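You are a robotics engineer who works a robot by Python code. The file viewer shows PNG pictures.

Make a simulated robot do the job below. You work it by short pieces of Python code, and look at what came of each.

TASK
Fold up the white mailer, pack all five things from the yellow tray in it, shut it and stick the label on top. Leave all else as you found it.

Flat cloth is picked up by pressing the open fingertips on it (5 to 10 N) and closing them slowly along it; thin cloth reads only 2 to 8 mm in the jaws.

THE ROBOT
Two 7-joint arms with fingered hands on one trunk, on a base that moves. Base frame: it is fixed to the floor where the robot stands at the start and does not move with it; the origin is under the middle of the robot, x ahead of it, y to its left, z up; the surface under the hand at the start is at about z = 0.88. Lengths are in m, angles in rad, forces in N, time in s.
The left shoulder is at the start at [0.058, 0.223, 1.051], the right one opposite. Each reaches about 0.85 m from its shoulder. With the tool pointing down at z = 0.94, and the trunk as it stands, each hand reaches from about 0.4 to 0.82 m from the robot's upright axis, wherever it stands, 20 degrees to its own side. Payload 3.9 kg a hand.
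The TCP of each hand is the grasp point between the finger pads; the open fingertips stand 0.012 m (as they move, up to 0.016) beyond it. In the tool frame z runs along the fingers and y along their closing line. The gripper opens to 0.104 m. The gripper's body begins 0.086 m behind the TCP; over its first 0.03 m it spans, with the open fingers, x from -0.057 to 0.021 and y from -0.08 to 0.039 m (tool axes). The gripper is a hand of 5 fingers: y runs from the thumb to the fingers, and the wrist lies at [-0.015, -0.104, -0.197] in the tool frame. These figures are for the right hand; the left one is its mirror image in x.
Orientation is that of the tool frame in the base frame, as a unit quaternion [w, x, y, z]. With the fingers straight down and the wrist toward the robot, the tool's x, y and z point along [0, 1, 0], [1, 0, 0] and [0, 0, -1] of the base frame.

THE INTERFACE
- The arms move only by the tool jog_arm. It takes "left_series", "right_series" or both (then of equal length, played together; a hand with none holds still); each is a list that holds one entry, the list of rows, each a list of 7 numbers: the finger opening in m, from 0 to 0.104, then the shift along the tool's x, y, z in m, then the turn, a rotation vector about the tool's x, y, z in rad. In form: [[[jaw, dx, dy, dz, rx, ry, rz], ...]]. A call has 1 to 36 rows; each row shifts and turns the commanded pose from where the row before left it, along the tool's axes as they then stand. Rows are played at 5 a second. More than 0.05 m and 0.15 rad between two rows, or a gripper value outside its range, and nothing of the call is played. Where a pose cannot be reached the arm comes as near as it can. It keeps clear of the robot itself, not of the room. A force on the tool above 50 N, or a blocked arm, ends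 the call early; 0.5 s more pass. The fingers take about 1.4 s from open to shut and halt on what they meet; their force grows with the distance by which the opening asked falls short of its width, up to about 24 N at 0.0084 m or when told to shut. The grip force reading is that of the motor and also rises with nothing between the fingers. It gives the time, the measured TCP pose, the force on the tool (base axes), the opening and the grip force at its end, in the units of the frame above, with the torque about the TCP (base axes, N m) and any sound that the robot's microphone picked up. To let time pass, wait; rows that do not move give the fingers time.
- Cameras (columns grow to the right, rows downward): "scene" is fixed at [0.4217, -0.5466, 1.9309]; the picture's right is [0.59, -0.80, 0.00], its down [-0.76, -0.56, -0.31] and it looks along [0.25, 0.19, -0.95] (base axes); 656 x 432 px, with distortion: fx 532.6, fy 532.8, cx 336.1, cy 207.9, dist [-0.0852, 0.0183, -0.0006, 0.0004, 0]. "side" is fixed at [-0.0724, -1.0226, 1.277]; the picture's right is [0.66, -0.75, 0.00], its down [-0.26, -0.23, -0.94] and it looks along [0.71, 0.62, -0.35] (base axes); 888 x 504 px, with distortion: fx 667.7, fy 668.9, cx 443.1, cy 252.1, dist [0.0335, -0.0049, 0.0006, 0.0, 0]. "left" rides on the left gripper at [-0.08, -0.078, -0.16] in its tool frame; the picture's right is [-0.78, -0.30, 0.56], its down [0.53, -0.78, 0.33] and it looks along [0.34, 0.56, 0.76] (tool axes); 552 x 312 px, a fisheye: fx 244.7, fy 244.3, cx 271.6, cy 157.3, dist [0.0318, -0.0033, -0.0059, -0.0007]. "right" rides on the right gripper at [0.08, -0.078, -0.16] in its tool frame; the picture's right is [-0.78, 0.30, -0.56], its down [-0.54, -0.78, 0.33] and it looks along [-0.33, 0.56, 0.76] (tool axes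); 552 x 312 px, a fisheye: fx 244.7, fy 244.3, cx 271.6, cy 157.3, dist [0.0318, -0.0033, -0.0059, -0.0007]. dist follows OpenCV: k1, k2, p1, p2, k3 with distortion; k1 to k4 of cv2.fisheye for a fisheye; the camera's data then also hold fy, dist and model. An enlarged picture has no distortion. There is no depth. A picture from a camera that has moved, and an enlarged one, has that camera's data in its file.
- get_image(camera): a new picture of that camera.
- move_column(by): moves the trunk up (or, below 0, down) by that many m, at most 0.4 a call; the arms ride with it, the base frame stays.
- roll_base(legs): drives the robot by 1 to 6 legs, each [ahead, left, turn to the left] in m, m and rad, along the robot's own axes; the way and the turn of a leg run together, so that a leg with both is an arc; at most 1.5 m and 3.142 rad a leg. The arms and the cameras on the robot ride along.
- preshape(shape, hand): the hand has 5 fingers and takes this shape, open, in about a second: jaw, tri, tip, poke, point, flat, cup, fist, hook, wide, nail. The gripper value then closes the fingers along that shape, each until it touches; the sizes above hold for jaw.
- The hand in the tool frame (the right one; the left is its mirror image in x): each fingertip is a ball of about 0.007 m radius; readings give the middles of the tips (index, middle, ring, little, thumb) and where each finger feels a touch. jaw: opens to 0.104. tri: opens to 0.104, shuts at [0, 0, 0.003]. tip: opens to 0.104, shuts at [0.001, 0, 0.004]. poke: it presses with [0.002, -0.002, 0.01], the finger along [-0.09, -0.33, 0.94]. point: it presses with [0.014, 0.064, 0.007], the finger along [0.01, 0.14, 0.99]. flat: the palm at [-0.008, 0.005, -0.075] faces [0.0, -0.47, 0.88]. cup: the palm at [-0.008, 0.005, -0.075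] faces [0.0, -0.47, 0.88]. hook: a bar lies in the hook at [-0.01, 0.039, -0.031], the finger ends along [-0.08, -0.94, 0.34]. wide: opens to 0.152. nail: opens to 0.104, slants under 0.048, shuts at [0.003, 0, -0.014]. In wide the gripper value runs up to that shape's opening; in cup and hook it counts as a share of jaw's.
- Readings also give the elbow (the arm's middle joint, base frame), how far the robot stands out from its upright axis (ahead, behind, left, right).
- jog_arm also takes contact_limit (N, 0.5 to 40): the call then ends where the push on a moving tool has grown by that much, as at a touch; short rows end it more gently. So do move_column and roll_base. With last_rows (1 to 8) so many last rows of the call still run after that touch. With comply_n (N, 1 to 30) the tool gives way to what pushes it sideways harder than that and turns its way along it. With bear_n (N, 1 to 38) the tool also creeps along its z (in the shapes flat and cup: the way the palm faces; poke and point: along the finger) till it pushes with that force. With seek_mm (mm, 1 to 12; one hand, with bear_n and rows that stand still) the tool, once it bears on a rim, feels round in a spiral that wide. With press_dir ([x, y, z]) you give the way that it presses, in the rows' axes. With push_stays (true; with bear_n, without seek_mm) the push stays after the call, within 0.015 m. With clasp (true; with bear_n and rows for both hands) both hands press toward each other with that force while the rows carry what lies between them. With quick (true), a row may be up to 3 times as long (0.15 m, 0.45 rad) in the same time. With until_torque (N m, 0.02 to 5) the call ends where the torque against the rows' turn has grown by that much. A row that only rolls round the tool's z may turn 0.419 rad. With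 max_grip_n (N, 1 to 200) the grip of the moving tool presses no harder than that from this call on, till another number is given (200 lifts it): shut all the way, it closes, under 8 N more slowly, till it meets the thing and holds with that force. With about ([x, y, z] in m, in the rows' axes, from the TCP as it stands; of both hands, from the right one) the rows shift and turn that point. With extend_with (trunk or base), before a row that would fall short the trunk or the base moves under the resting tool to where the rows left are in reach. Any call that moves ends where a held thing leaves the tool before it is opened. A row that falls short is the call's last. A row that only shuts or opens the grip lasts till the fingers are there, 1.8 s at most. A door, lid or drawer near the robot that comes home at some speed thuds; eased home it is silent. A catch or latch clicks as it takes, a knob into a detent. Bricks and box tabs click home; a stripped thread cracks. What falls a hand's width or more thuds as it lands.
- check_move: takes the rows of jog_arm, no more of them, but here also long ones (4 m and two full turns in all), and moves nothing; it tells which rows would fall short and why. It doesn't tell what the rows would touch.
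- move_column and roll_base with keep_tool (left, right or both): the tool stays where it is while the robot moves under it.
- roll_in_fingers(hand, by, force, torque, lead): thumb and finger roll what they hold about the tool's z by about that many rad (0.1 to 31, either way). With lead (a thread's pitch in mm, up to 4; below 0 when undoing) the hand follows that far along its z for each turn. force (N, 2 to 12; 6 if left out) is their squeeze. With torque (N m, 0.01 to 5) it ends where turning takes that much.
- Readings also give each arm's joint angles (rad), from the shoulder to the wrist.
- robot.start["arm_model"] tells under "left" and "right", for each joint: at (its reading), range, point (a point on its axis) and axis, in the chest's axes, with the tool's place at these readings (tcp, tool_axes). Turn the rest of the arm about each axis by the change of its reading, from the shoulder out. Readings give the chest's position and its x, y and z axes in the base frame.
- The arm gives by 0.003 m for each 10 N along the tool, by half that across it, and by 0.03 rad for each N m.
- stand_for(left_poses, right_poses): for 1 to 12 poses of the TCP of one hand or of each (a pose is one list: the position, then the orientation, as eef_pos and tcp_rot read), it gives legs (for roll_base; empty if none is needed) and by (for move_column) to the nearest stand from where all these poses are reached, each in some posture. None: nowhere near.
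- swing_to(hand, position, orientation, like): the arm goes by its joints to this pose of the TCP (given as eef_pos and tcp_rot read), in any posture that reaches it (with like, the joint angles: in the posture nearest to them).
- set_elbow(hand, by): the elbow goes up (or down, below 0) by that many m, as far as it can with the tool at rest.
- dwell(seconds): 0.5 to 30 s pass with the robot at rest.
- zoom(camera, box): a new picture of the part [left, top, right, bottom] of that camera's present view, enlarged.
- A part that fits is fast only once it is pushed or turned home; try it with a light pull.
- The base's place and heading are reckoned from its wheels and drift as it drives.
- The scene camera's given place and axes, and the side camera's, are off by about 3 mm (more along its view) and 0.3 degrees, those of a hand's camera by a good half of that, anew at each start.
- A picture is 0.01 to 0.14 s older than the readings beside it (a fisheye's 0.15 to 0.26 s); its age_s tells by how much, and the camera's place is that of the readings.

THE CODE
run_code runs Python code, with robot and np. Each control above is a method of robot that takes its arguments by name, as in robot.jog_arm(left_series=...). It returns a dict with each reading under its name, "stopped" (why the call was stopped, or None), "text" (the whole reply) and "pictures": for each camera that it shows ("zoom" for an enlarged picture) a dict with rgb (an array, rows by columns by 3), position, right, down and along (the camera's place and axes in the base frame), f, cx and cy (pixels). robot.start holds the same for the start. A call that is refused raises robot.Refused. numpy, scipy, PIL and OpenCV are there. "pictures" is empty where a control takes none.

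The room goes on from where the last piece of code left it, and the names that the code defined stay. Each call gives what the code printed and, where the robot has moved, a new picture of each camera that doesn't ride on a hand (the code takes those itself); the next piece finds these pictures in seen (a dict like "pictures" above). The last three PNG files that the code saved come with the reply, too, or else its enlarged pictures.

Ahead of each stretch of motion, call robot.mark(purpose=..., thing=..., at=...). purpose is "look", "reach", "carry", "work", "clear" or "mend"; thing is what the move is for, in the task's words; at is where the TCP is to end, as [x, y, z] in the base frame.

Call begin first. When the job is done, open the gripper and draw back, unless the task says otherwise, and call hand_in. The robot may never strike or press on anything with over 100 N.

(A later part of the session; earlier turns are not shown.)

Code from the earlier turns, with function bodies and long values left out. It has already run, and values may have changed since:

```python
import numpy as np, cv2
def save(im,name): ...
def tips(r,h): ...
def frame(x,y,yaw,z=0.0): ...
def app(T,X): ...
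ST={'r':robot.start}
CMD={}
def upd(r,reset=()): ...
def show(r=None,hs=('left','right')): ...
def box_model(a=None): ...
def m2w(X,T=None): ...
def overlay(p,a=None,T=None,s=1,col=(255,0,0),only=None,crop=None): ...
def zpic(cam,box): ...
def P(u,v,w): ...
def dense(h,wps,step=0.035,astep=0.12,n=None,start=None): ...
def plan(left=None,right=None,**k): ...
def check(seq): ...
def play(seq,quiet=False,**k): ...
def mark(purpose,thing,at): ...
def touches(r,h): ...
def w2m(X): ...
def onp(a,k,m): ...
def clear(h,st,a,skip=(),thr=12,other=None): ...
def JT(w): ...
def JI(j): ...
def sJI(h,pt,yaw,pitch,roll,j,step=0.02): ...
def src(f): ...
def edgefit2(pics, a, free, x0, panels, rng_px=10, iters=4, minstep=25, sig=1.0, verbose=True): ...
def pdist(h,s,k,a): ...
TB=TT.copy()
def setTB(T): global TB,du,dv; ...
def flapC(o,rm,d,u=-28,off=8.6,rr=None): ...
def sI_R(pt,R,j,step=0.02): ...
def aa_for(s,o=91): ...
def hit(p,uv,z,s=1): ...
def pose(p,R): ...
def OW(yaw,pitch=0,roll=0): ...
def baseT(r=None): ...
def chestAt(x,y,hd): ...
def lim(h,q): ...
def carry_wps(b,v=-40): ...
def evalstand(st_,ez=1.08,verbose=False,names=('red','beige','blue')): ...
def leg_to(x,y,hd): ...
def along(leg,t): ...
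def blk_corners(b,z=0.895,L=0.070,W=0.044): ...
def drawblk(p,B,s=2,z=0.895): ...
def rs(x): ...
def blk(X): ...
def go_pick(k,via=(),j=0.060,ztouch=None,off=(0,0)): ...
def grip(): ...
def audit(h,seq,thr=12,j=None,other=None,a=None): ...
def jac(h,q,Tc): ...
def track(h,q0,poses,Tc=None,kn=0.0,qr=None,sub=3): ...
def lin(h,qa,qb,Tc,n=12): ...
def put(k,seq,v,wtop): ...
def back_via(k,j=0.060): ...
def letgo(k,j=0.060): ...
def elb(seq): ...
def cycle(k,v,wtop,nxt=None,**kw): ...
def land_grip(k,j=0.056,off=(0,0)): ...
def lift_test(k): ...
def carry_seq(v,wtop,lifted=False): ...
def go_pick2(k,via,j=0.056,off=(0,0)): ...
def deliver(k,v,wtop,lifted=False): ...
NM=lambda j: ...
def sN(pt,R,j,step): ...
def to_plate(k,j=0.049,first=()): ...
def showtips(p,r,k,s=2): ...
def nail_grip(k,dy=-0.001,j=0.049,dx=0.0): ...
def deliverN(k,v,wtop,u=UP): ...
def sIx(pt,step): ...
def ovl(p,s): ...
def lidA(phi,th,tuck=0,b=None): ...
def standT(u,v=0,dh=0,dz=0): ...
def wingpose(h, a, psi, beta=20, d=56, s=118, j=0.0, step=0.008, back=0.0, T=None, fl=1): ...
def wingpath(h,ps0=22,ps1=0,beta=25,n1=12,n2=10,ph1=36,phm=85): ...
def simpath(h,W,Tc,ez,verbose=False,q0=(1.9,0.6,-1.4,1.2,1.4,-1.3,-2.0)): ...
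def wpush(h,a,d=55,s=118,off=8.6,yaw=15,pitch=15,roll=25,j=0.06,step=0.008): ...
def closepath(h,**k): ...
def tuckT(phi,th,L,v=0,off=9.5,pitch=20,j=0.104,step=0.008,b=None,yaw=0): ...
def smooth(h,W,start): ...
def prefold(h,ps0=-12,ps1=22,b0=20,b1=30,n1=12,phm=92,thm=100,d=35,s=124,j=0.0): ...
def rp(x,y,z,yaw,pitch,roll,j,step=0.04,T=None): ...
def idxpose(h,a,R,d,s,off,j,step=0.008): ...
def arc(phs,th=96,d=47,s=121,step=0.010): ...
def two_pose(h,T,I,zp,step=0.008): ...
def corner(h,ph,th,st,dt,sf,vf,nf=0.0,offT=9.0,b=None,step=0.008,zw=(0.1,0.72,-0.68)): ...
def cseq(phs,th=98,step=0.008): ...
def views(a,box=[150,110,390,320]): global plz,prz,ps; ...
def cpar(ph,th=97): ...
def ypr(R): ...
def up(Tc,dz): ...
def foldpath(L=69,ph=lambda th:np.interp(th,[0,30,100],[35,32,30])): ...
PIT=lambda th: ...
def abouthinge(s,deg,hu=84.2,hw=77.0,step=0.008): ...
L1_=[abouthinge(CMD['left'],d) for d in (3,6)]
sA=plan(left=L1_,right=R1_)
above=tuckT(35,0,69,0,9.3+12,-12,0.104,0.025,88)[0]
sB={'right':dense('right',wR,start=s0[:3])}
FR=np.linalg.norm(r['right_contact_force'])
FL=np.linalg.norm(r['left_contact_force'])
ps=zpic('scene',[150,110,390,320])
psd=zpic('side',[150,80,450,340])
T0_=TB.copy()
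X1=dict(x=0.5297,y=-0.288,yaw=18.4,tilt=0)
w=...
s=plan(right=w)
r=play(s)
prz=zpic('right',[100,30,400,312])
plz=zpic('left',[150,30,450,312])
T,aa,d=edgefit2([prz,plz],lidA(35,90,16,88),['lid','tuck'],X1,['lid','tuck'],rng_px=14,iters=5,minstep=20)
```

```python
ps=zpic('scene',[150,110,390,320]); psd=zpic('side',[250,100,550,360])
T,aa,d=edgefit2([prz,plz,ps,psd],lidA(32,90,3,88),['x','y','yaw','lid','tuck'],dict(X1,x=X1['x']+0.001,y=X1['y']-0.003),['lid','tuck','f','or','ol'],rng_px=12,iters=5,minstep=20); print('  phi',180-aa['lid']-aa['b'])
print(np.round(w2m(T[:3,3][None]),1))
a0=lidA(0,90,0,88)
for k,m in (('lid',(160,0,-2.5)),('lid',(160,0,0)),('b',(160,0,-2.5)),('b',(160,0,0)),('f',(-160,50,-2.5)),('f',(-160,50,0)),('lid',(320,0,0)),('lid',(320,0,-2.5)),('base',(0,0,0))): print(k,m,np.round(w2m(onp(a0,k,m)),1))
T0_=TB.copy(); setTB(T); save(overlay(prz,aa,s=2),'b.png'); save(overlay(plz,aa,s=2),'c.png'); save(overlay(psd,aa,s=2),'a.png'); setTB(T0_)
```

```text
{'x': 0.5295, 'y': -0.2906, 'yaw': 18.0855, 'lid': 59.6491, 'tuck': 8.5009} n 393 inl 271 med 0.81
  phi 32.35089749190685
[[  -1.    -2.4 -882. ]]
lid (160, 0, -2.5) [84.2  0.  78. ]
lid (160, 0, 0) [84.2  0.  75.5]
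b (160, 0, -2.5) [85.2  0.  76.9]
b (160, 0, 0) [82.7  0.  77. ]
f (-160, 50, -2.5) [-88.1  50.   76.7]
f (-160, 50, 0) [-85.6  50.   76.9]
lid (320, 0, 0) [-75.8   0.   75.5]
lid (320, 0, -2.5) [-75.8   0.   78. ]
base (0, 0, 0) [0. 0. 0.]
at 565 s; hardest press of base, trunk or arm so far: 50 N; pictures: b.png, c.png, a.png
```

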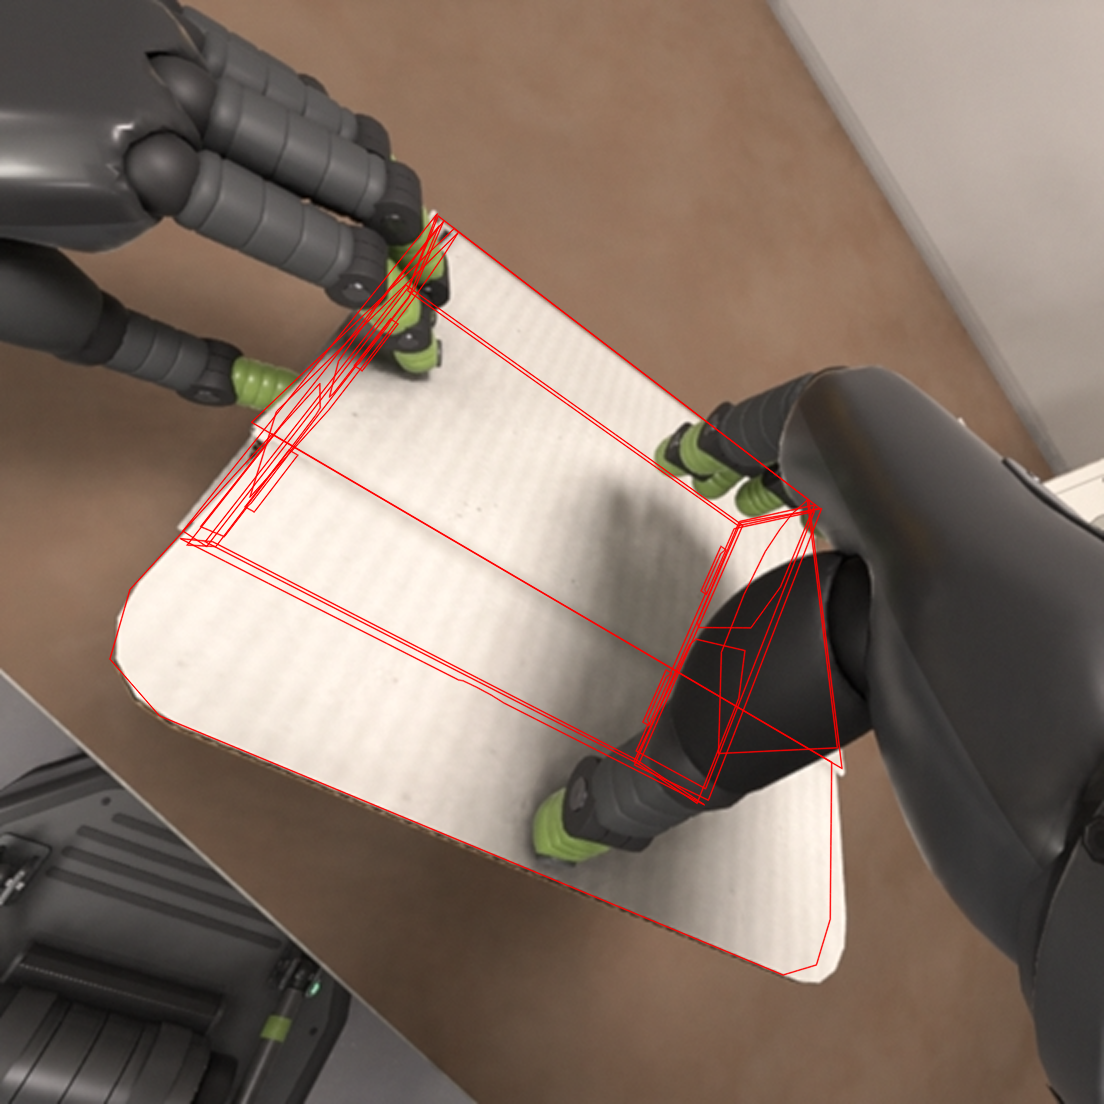

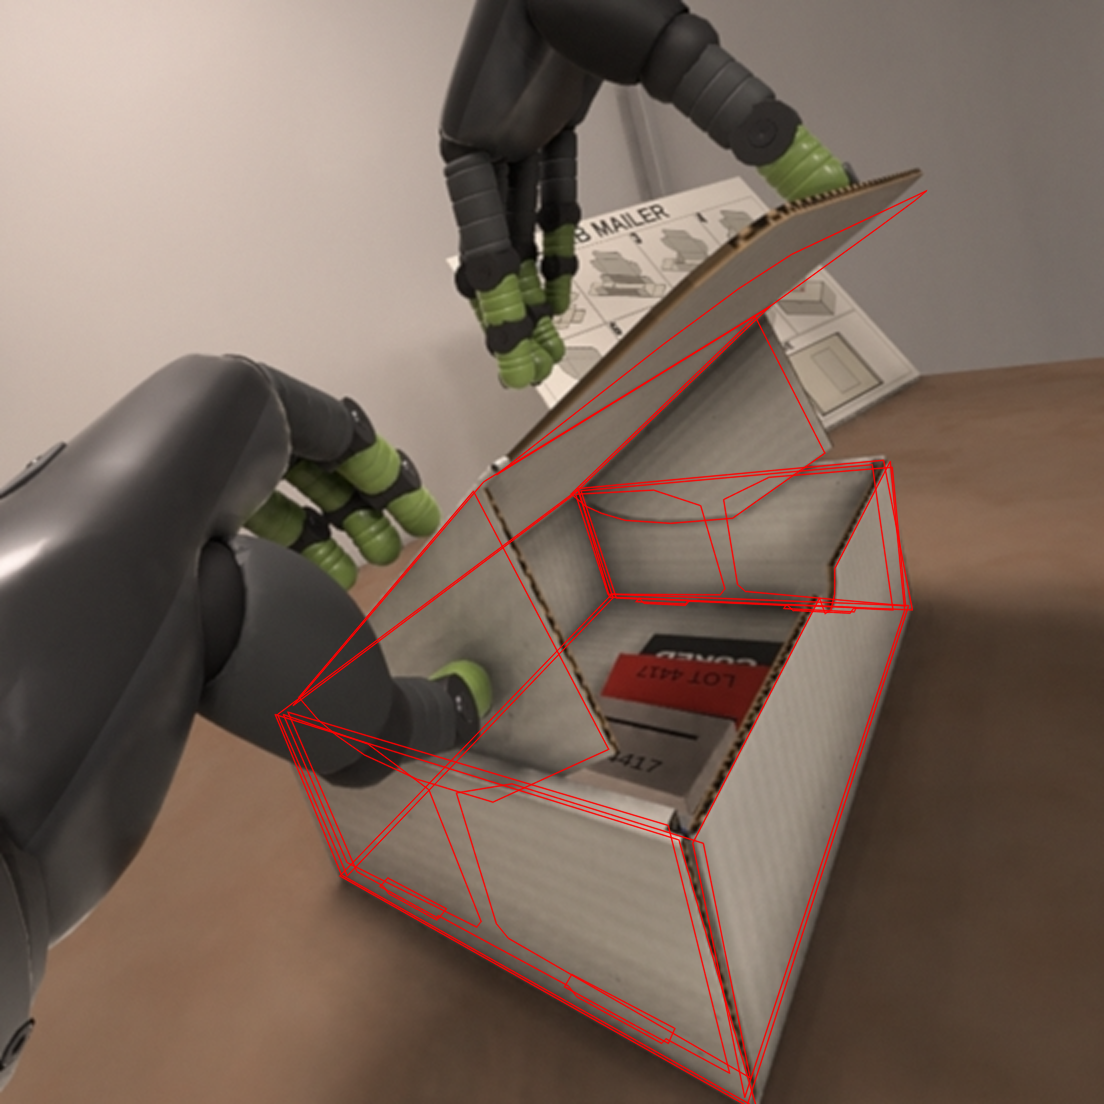

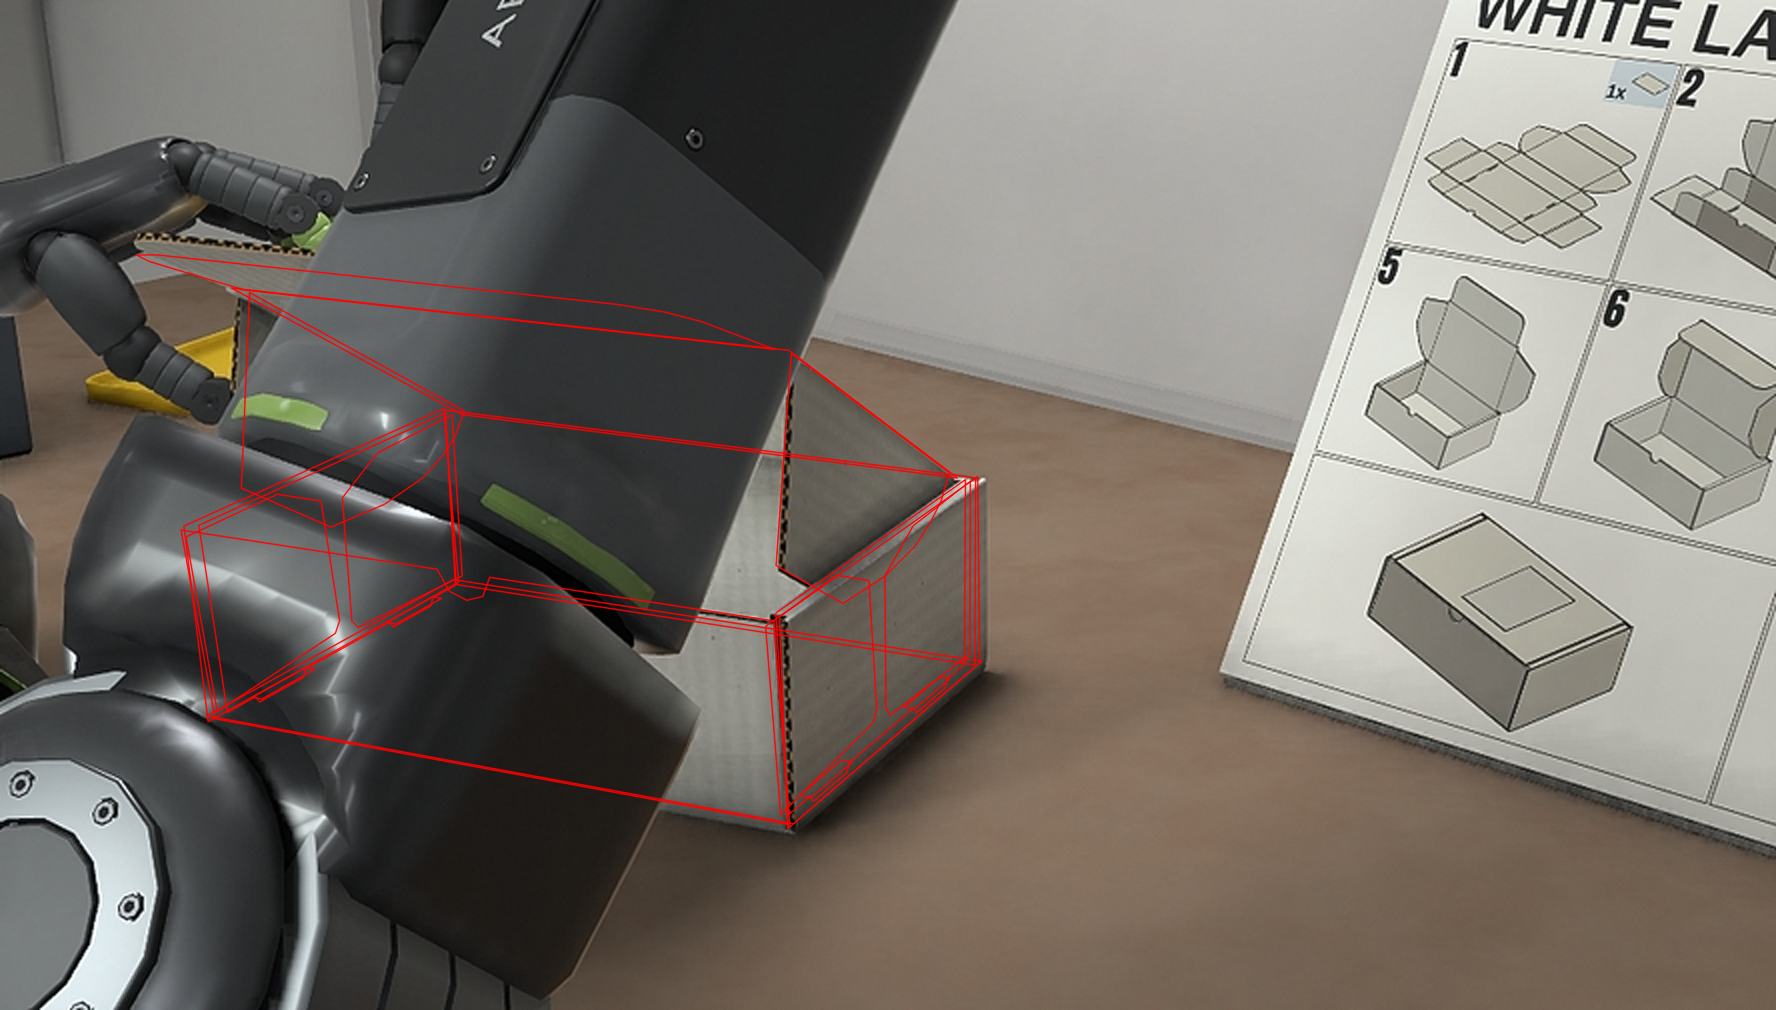

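```python
X1=dict(x=0.5295,y=-0.2906,yaw=18.1,tilt=0); setTB(frame(X1['x'],X1['y'],np.radians(X1['yaw'])))
r=ST['r']; qR=np.array(r['right_joint angles']); qL=np.array(r['left_joint angles'])
print(np.round(w2m(tips(r,'left')),1)[[0,4]], np.round(w2m(tips(r,'right')),1)[[0,4]], ypr(CMD['left'][1]))
LS=(-80,-12,12); JL=0.07
def stopL(du=0,dw=0,step=0.02): return sJI('left',P(94.5+du,-12,69+dw),*LS,JL,step)
s=stopL(); print('thumb',np.round(w2m(s[0]+s[1]@JT(JL)),1),'idx',np.round(w2m(s[0]+s[1]@(JI(JL)*[-1,1,1])),1))
for ph,th in ((0,0),(10,70),(28,100)): print(ph,clear('left',s,lidA(ph,90,th,88),thr=12))
y0,p0,r0=ypr(CMD['left'][1])
wL=[sJI('left',P(-2,102,160),y0,p0-4,r0,0.047,0.012),
    sJI('left',P(45,75,160),-58,18,-10,0.06,0.035),
    sJI('left',P(92,5,115),-77,-7,9,JL,0.035),
    stopL(4,14,0.015)]
wR=[tuckT(ph,3,L,0,9.0,p,0.104,0.01,88)[0] for ph,L,p in ((30,66,-11),(23,63,-6),(16,61,-1))]
sq=plan(left=wL,right=wR); n=len(sq['left']); print(n)
for i in range(n):
    ph=np.interp(i,[0,n-1],[32,16])
    c=clear('left',sq['left'][i],lidA(ph,90,3,88),thr=12,other=sq['right'][i]); c2=clear('right',sq['right'][i],lidA(ph,90,3,88),thr=12)
    print(i,c,[x for x in c2 if x[0]!='thumb'])
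o=track('left',qL,sq['left']); print([np.round(x[1],2).tolist() for x in o[::4]],np.round(o[-1][0],2),o[-1][2])
c=check(sq)
```

```text
[[ -4.6  94.5 146.6]
 [-30.8 123.9 106. ]] [[   4.5    8.8  174.8]
 [-107.4    2.   203.3]] [-40.3  45.2 -26.6]
thumb [86.  70.2 87.8] idx [ 94.5 -12.   69. ]
0 [('thumb', 'b', 2), ('thumb', 'lid', 2), ('fing', 'b', 1), ('fing', 'lid', 1)]
10 [('thumb', 'b', 2), ('thumb', 'lid', 2), ('fing', 'b', 1), ('fing', 'lid', 1)]
28 [('thumb', 'b', 2), ('thumb', 'lid', 2), ('fing', 'b', 1), ('fing', 'lid', 1)]
14
0 [('thumb', 'wl', 8), ('fing', 'lid', 12)] []
1 [] []
2 [] []
3 [] []
4 [] []
5 [] []
6 [] []
7 [] []
8 [] []
9 [] []
10 [] []
11 [] []
12 [] []
13 [('fing', 'b', 7), ('fing', 'lid', 7)] []
[[0.06, 0.09, 1.02], [0.13, 0.06, 1.08], [0.22, -0.01, 1.13], [0.27, -0.09, 1.14]] [ 2.02  0.19 -1.62  0.89  1.92 -1.29 -0.78] 1.1443916996305594e-16
14 rows; every row is in reach
left fingertips at the last pose, as now bent (base frame): [[0.62, -0.259, 0.968], [0.634, -0.251, 0.973], [0.648, -0.243, 0.979], [0.661, -0.241, 0.994], [0.6, -0.209, 0.982]]
right fingertips at the last pose, as now bent (base frame): [[0.517, -0.289, 1.023], [0.524, -0.305, 1.023], [0.53, -0.32, 1.026], [0.532, -0.336, 1.045], [0.413, -0.329, 1.027]]
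at 567 s; hardest press of base, trunk or arm so far: 50 N; pictures: scene, side
```

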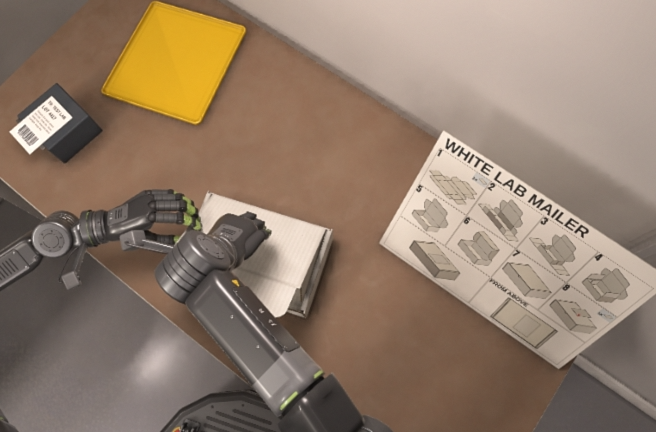

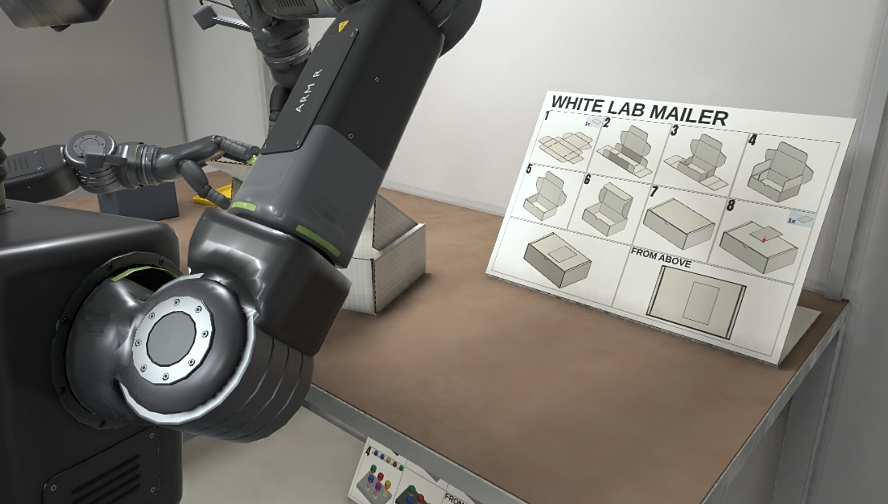

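```python
mark('work','mailer lid',wR[-1][0])
r=play(sq,quiet=True); r=upd(robot.dwell(seconds=0.5)); show(r); print(touches(r,'left'),touches(r,'right'))
def FM(r,h): return np.round(TB[:3,:3].T@np.array(r.get(h+'_mean force') or r[h+'_contact_force']),2)
print(FM(r,'left'),FM(r,'right'))
def shots():
    global ps,psd,prz,plz
    ps=zpic('scene',[150,110,390,320]); psd=zpic('side',[250,100,550,360]); prz=zpic('right',[100,0,400,312]); plz=zpic('left',[100,0,552,312])
def ov(aa,T=None,which=('psd','prz','plz')):
    T0_=TB.copy()
    if T is not None: setTB(T)
    for k,n in zip(which,'abc'): save(overlay(globals()[k],aa,s=2),n+'.png')
    setTB(T0_)
shots()
T,aa,d=edgefit2([prz,plz,ps,psd],lidA(16,90,3,88),['x','y','yaw','lid'],X1,['lid','tuck','or','ol'],rng_px=12,iters=5,minstep=20); print('  phi',180-aa['lid']-aa['b'],np.round(w2m(T[:3,3][None]),1))
ov(aa,T)
```

```text
t 570.6 stopped None
  | hardest press of base, trunk or arm so far: 50 N
  | stops so far: 1
left uvz [ 95.6  30.1 978.8] F [-1.  -0.8 -0.1] w 0.0701 gf 0.0 jaw q [ 2.01  0.22 -1.6   0.92  1.91 -1.29 -0.77] cmd-meas [ 1.1 -1.6 -1. ] 0.2
    idx [ 97.8 -10.2 964.4] mid [114.   -8.  968.6] thumb [ 89.3  72.5 984.2] {}
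right uvz [ -68.   -2. 1027.] F [0.5 0.3 1.1] w 0.0915 gf 0.0 jaw q [ 2.64  0.22 -2.04  1.79  1.76 -1.13  1.46] cmd-meas [0.5 2.  0.3] 0.3
    idx [ -12.2    4.  1022.6] mid [ -10.   -13.6 1022.3] thumb [-122.5   -1.9 1026.2] {'right_touch': [None, None, None, None, [0.0043, -0.0612, 0.009]]}
{} {'th': [-129.3, 2.4, 136.9]}
[-0.34 -0.03 -0.3 ] [0.24 0.33 1.13]
{'x': 0.5274, 'y': -0.2924, 'yaw': 18.1878, 'lid': 74.8578} n 276 inl 210 med 0.66
  phi 17.142231027880698 [[  -2.5   -1.  -882. ]]
at 571 s; hardest press of base, trunk or arm so far: 50 N; pictures: scene, side, a.png, b.png, c.png
```

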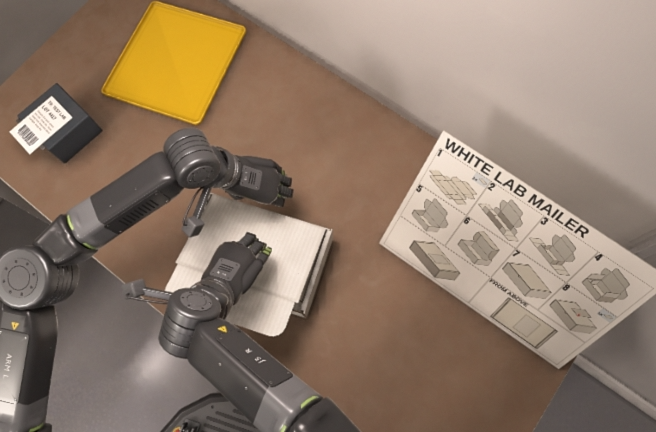

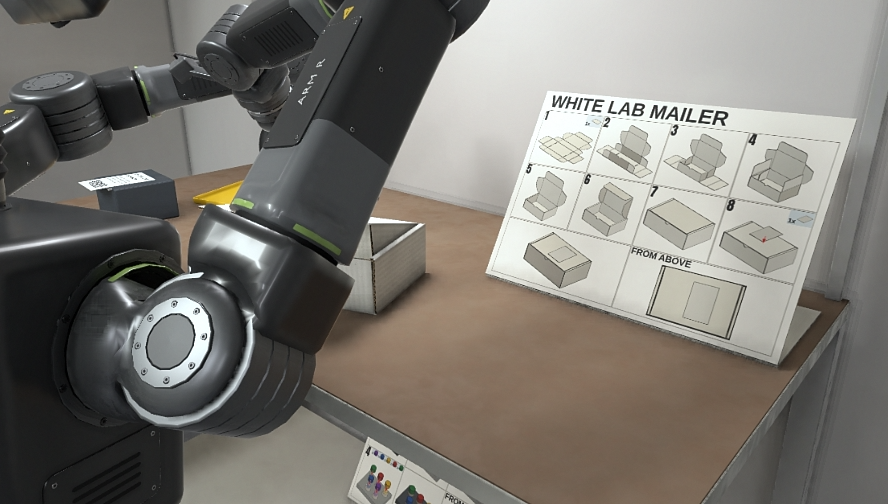

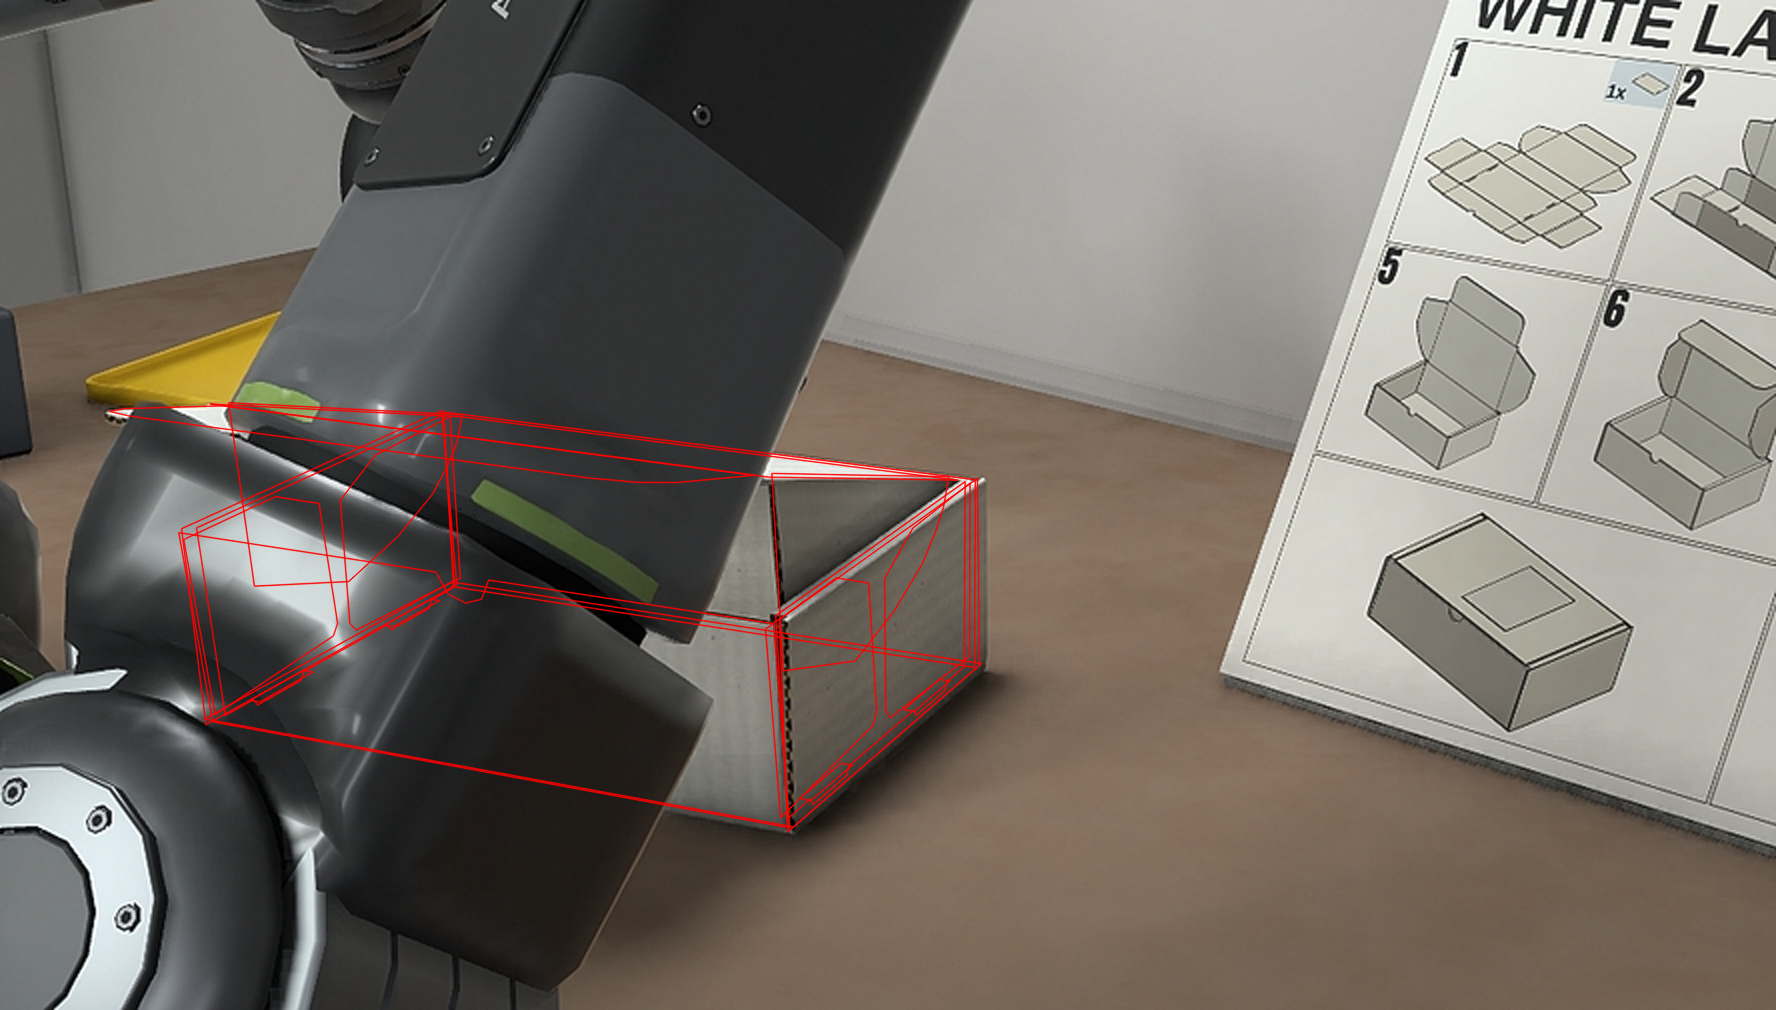

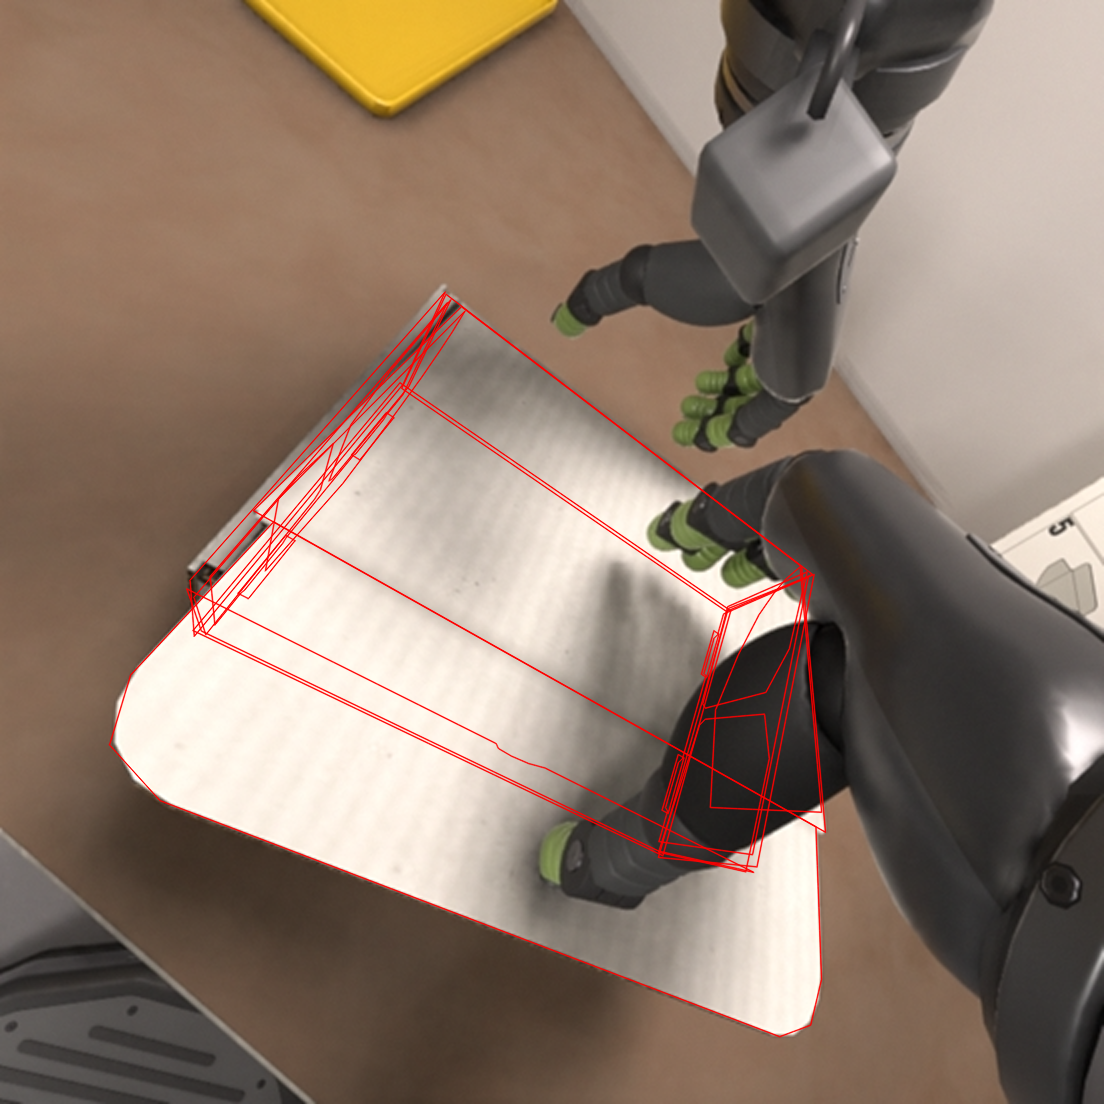

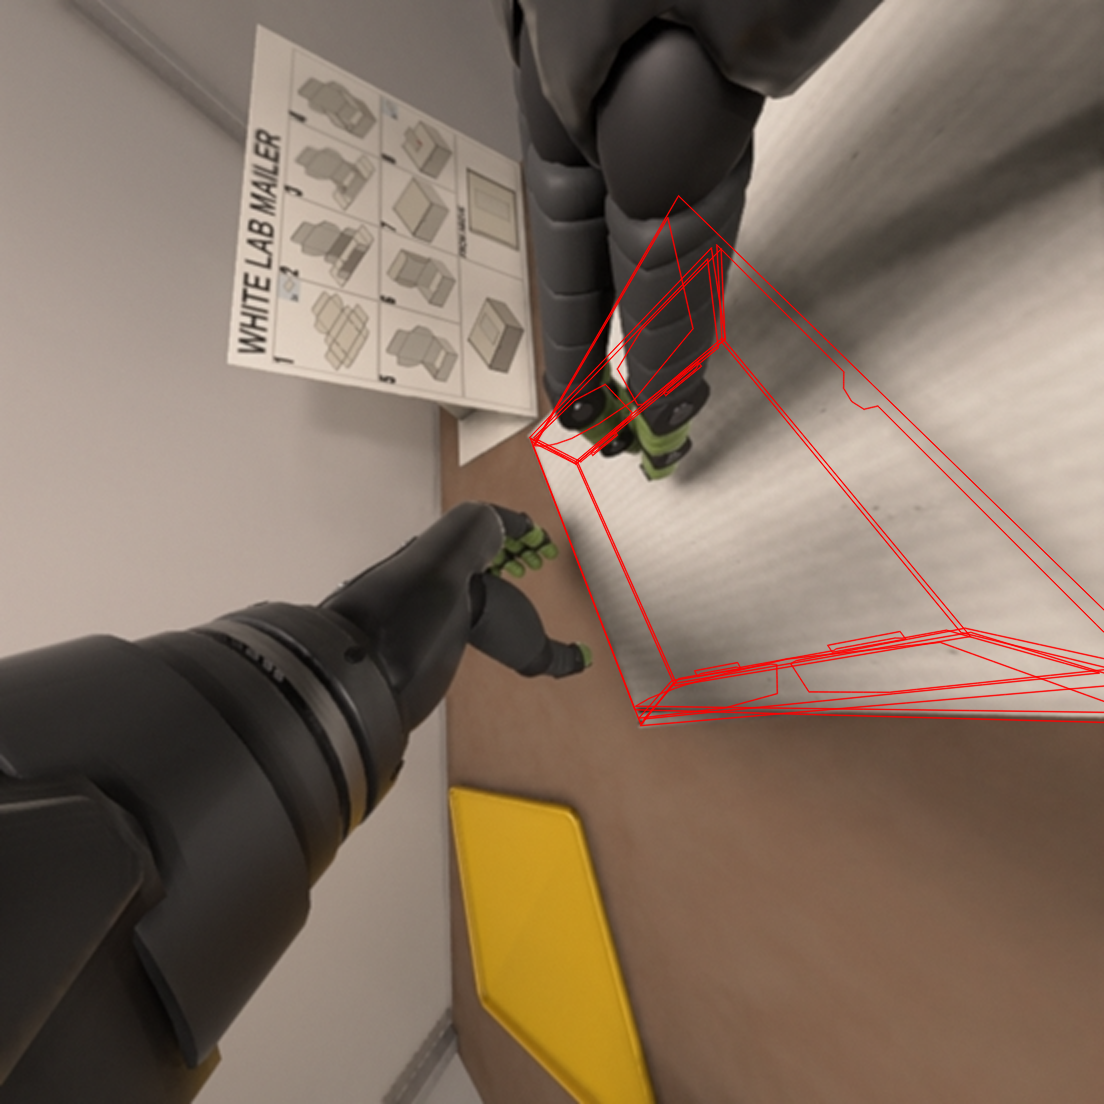

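```python
X1=dict(x=0.5278,y=-0.2923,yaw=18.2,tilt=0); setTB(frame(X1['x'],X1['y'],np.radians(X1['yaw'])))
from scipy.optimize import brentq
def phi_on_wall(th,cu=-87.0,cw=77.0,b=88):
    def f(ph):
        H=box_model(lidA(ph,90,th,b))['tuck'][0]; return app(np.linalg.inv(H),np.array([cu,0,cw]))[2]
    return brentq(f,-3,16 if th<80 else 30)
for th in (0,10,20,30,40,50,60,70,75,80,85,88):
    try:
        ph=phi_on_wall(th); a=lidA(ph,90,th,88); d=app(np.linalg.inv(box_model(a)['tuck'][0]),np.array([-87,0,77.]))[0]-320
        best=None
        for p in range(-10,45):
            s,_=tuckT(ph,th,60,0,8.8,p,0.104,0.008,88)
            c=[x for x in clear('right',s,a,thr=5) if x[0]!='thumb']
            if not c: best=p; break
        print(th,round(ph,1),'d',round(d),'pmin',best,np.round(w2m(s[0]+s[1]@JT(.104))),clear('right',s,a,thr=5))
    except Exception as e: print(th,e)
```

```text
0 0.5 d 11 pmin 3 [-136.    0.   87.] [('thumb', 'tuck', 0)]
10 1.2 d 12 pmin 7 [-136.    0.   80.] [('thumb', 'tuck', 0)]
20 1.9 d 12 pmin 12 [-135.    0.   72.] [('thumb', 'tuck', 0)]
30 2.7 d 14 pmin 16 [-133.    0.   65.] [('thumb', 'tuck', 0)]
40 3.7 d 15 pmin 20 [-129.    0.   59.] [('thumb', 'tuck', 0)]
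50 5.0 d 18 pmin 23 [-124.    0.   55.] [('thumb', 'tuck', 0)]
60 6.8 d 23 pmin 25 [-117.    0.   53.] [('thumb', 'tuck', 0)]
70 9.6 d 30 pmin 26 [-111.    0.   56.] [('thumb', 'tuck', 0)]
75 11.7 d 35 pmin 25 [-107.    0.   60.] [('thumb', 'tuck', 0)]
80 14.3 d 43 pmin 23 [-103.    0.   65.] [('thumb', 'tuck', 0)]
85 17.8 d 52 pmin 21 [-99.   0.  74.] [('thumb', 'tuck', 0)]
88 20.3 d 59 pmin 19 [-96.   0.  80.] [('thumb', 'tuck', 0)]
at 571 s; hardest press of base, trunk or arm so far: 50 N; pictures: none, as the robot has not moved
```

```python
PW=lambda th:np.interp(th,[0,10,20,30,40,50,60,70,80,90,100],[2,6,11,15,19,22,24,25,23,21,21])
def onwall(th,L=60,off=8.8,step=0.005,dph=0): return tuckT(phi_on_wall(th)+dph,th,L,0,off,PW(th),0.104,step,88)[0]
wR=[tuckT(9,3,61,0,8.8,0,0.104,0.006,88)[0],onwall(3,61),onwall(15),onwall(30)]
sR=dense('right',wR); sL=dense('left',[stopL(1.5,4,0.005),stopL(0,-0.5,0.003)])
print(len(sR),len(sL))
sq={'left':sL+[sL[-1]]*(len(sR)-len(sL)+2),'right':sR+[sR[-1]]*2}
c=check(sq)
if 'every row' in c['text']:
    mark('work','mailer tuck flap',wR[-1][0])
    r=play(sq,contact_limit=12); print(touches(r,'left'),touches(r,'right')); print(FM(r,'left'),FM(r,'right'), r['right_fingertips'][4])
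    shots()
    T,aa,d=edgefit2([prz,ps,psd],lidA(2.7,90,28,88),['x','y','yaw','tuck'],X1,['lid','tuck','or','ol'],rng_px=12,iters=5,minstep=20); print('  phi',180-aa['lid']-aa['b'],np.round(w2m(T[:3,3][None]),1))
    ov(aa,T,('psd','prz','ps'))
```

```text
12 4
14 rows; every row is in reach
left fingertips at the last pose, as now bent (base frame): [[0.621, -0.273, 0.951], [0.636, -0.266, 0.954], [0.65, -0.26, 0.962], [0.664, -0.26, 0.976], [0.586, -0.198, 0.971]]
right fingertips at the last pose, as now bent (base frame): [[0.506, -0.294, 0.976], [0.513, -0.309, 0.977], [0.518, -0.325, 0.98], [0.516, -0.342, 0.997], [0.405, -0.332, 0.95]]
t 576.4 stopped None
  | left joints allow a turn about the tool's z of: [0.524, -2.793]
  | right joints allow a turn about the tool's z of: [1.745, -1.047]
  | hardest press of base, trunk or arm so far: 50 N
  | stops so far: 1
left uvz [ 93.6  28.6 963.2] F [ 0.3 -0.6  0.2] w 0.0701 gf 0.0 jaw q [ 1.99  0.24 -1.61  0.99  1.89 -1.26 -0.74] cmd-meas [-0.9 -0.1  0.1] 0.2
    idx [ 95.8 -11.7 948.8] mid [111.9  -9.6 953. ] thumb [ 87.4  71.1 968.6] {}
right uvz [-76.5  -1.6 968.3] F [-1.8  0.5  5.7] w 0.0922 gf 0.1 jaw q [ 2.55  0.21 -2.04  2.1   1.23 -1.2   1.98] cmd-meas [ 0.4  1.6 -3.3] 0.7
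    idx [-21.6   4.6 978.6] mid [-19.2 -13.  978.9] thumb [-131.2   -1.5  954.3] {'right_touch': [None, None, None, None, [0.0028, -0.0605, 0.0081]]}
{} {'th': [-133.2, 1.1, 63.5]}
[ 0.1  -0.1  -0.22] [-2.   -0.02  6.34] [0.0002, -0.0564, 0.0001]
{'x': 0.5231, 'y': -0.2932, 'yaw': 18.1455, 'tuck': 26.0538} n 179 inl 137 med 0.59
  phi 2.6999999999999886 [[-4.70e+00  6.00e-01 -8.82e+02]]
at 577 s; hardest press of base, trunk or arm so far: 50 N; pictures: scene, side, a.png, b.png, c.png
```

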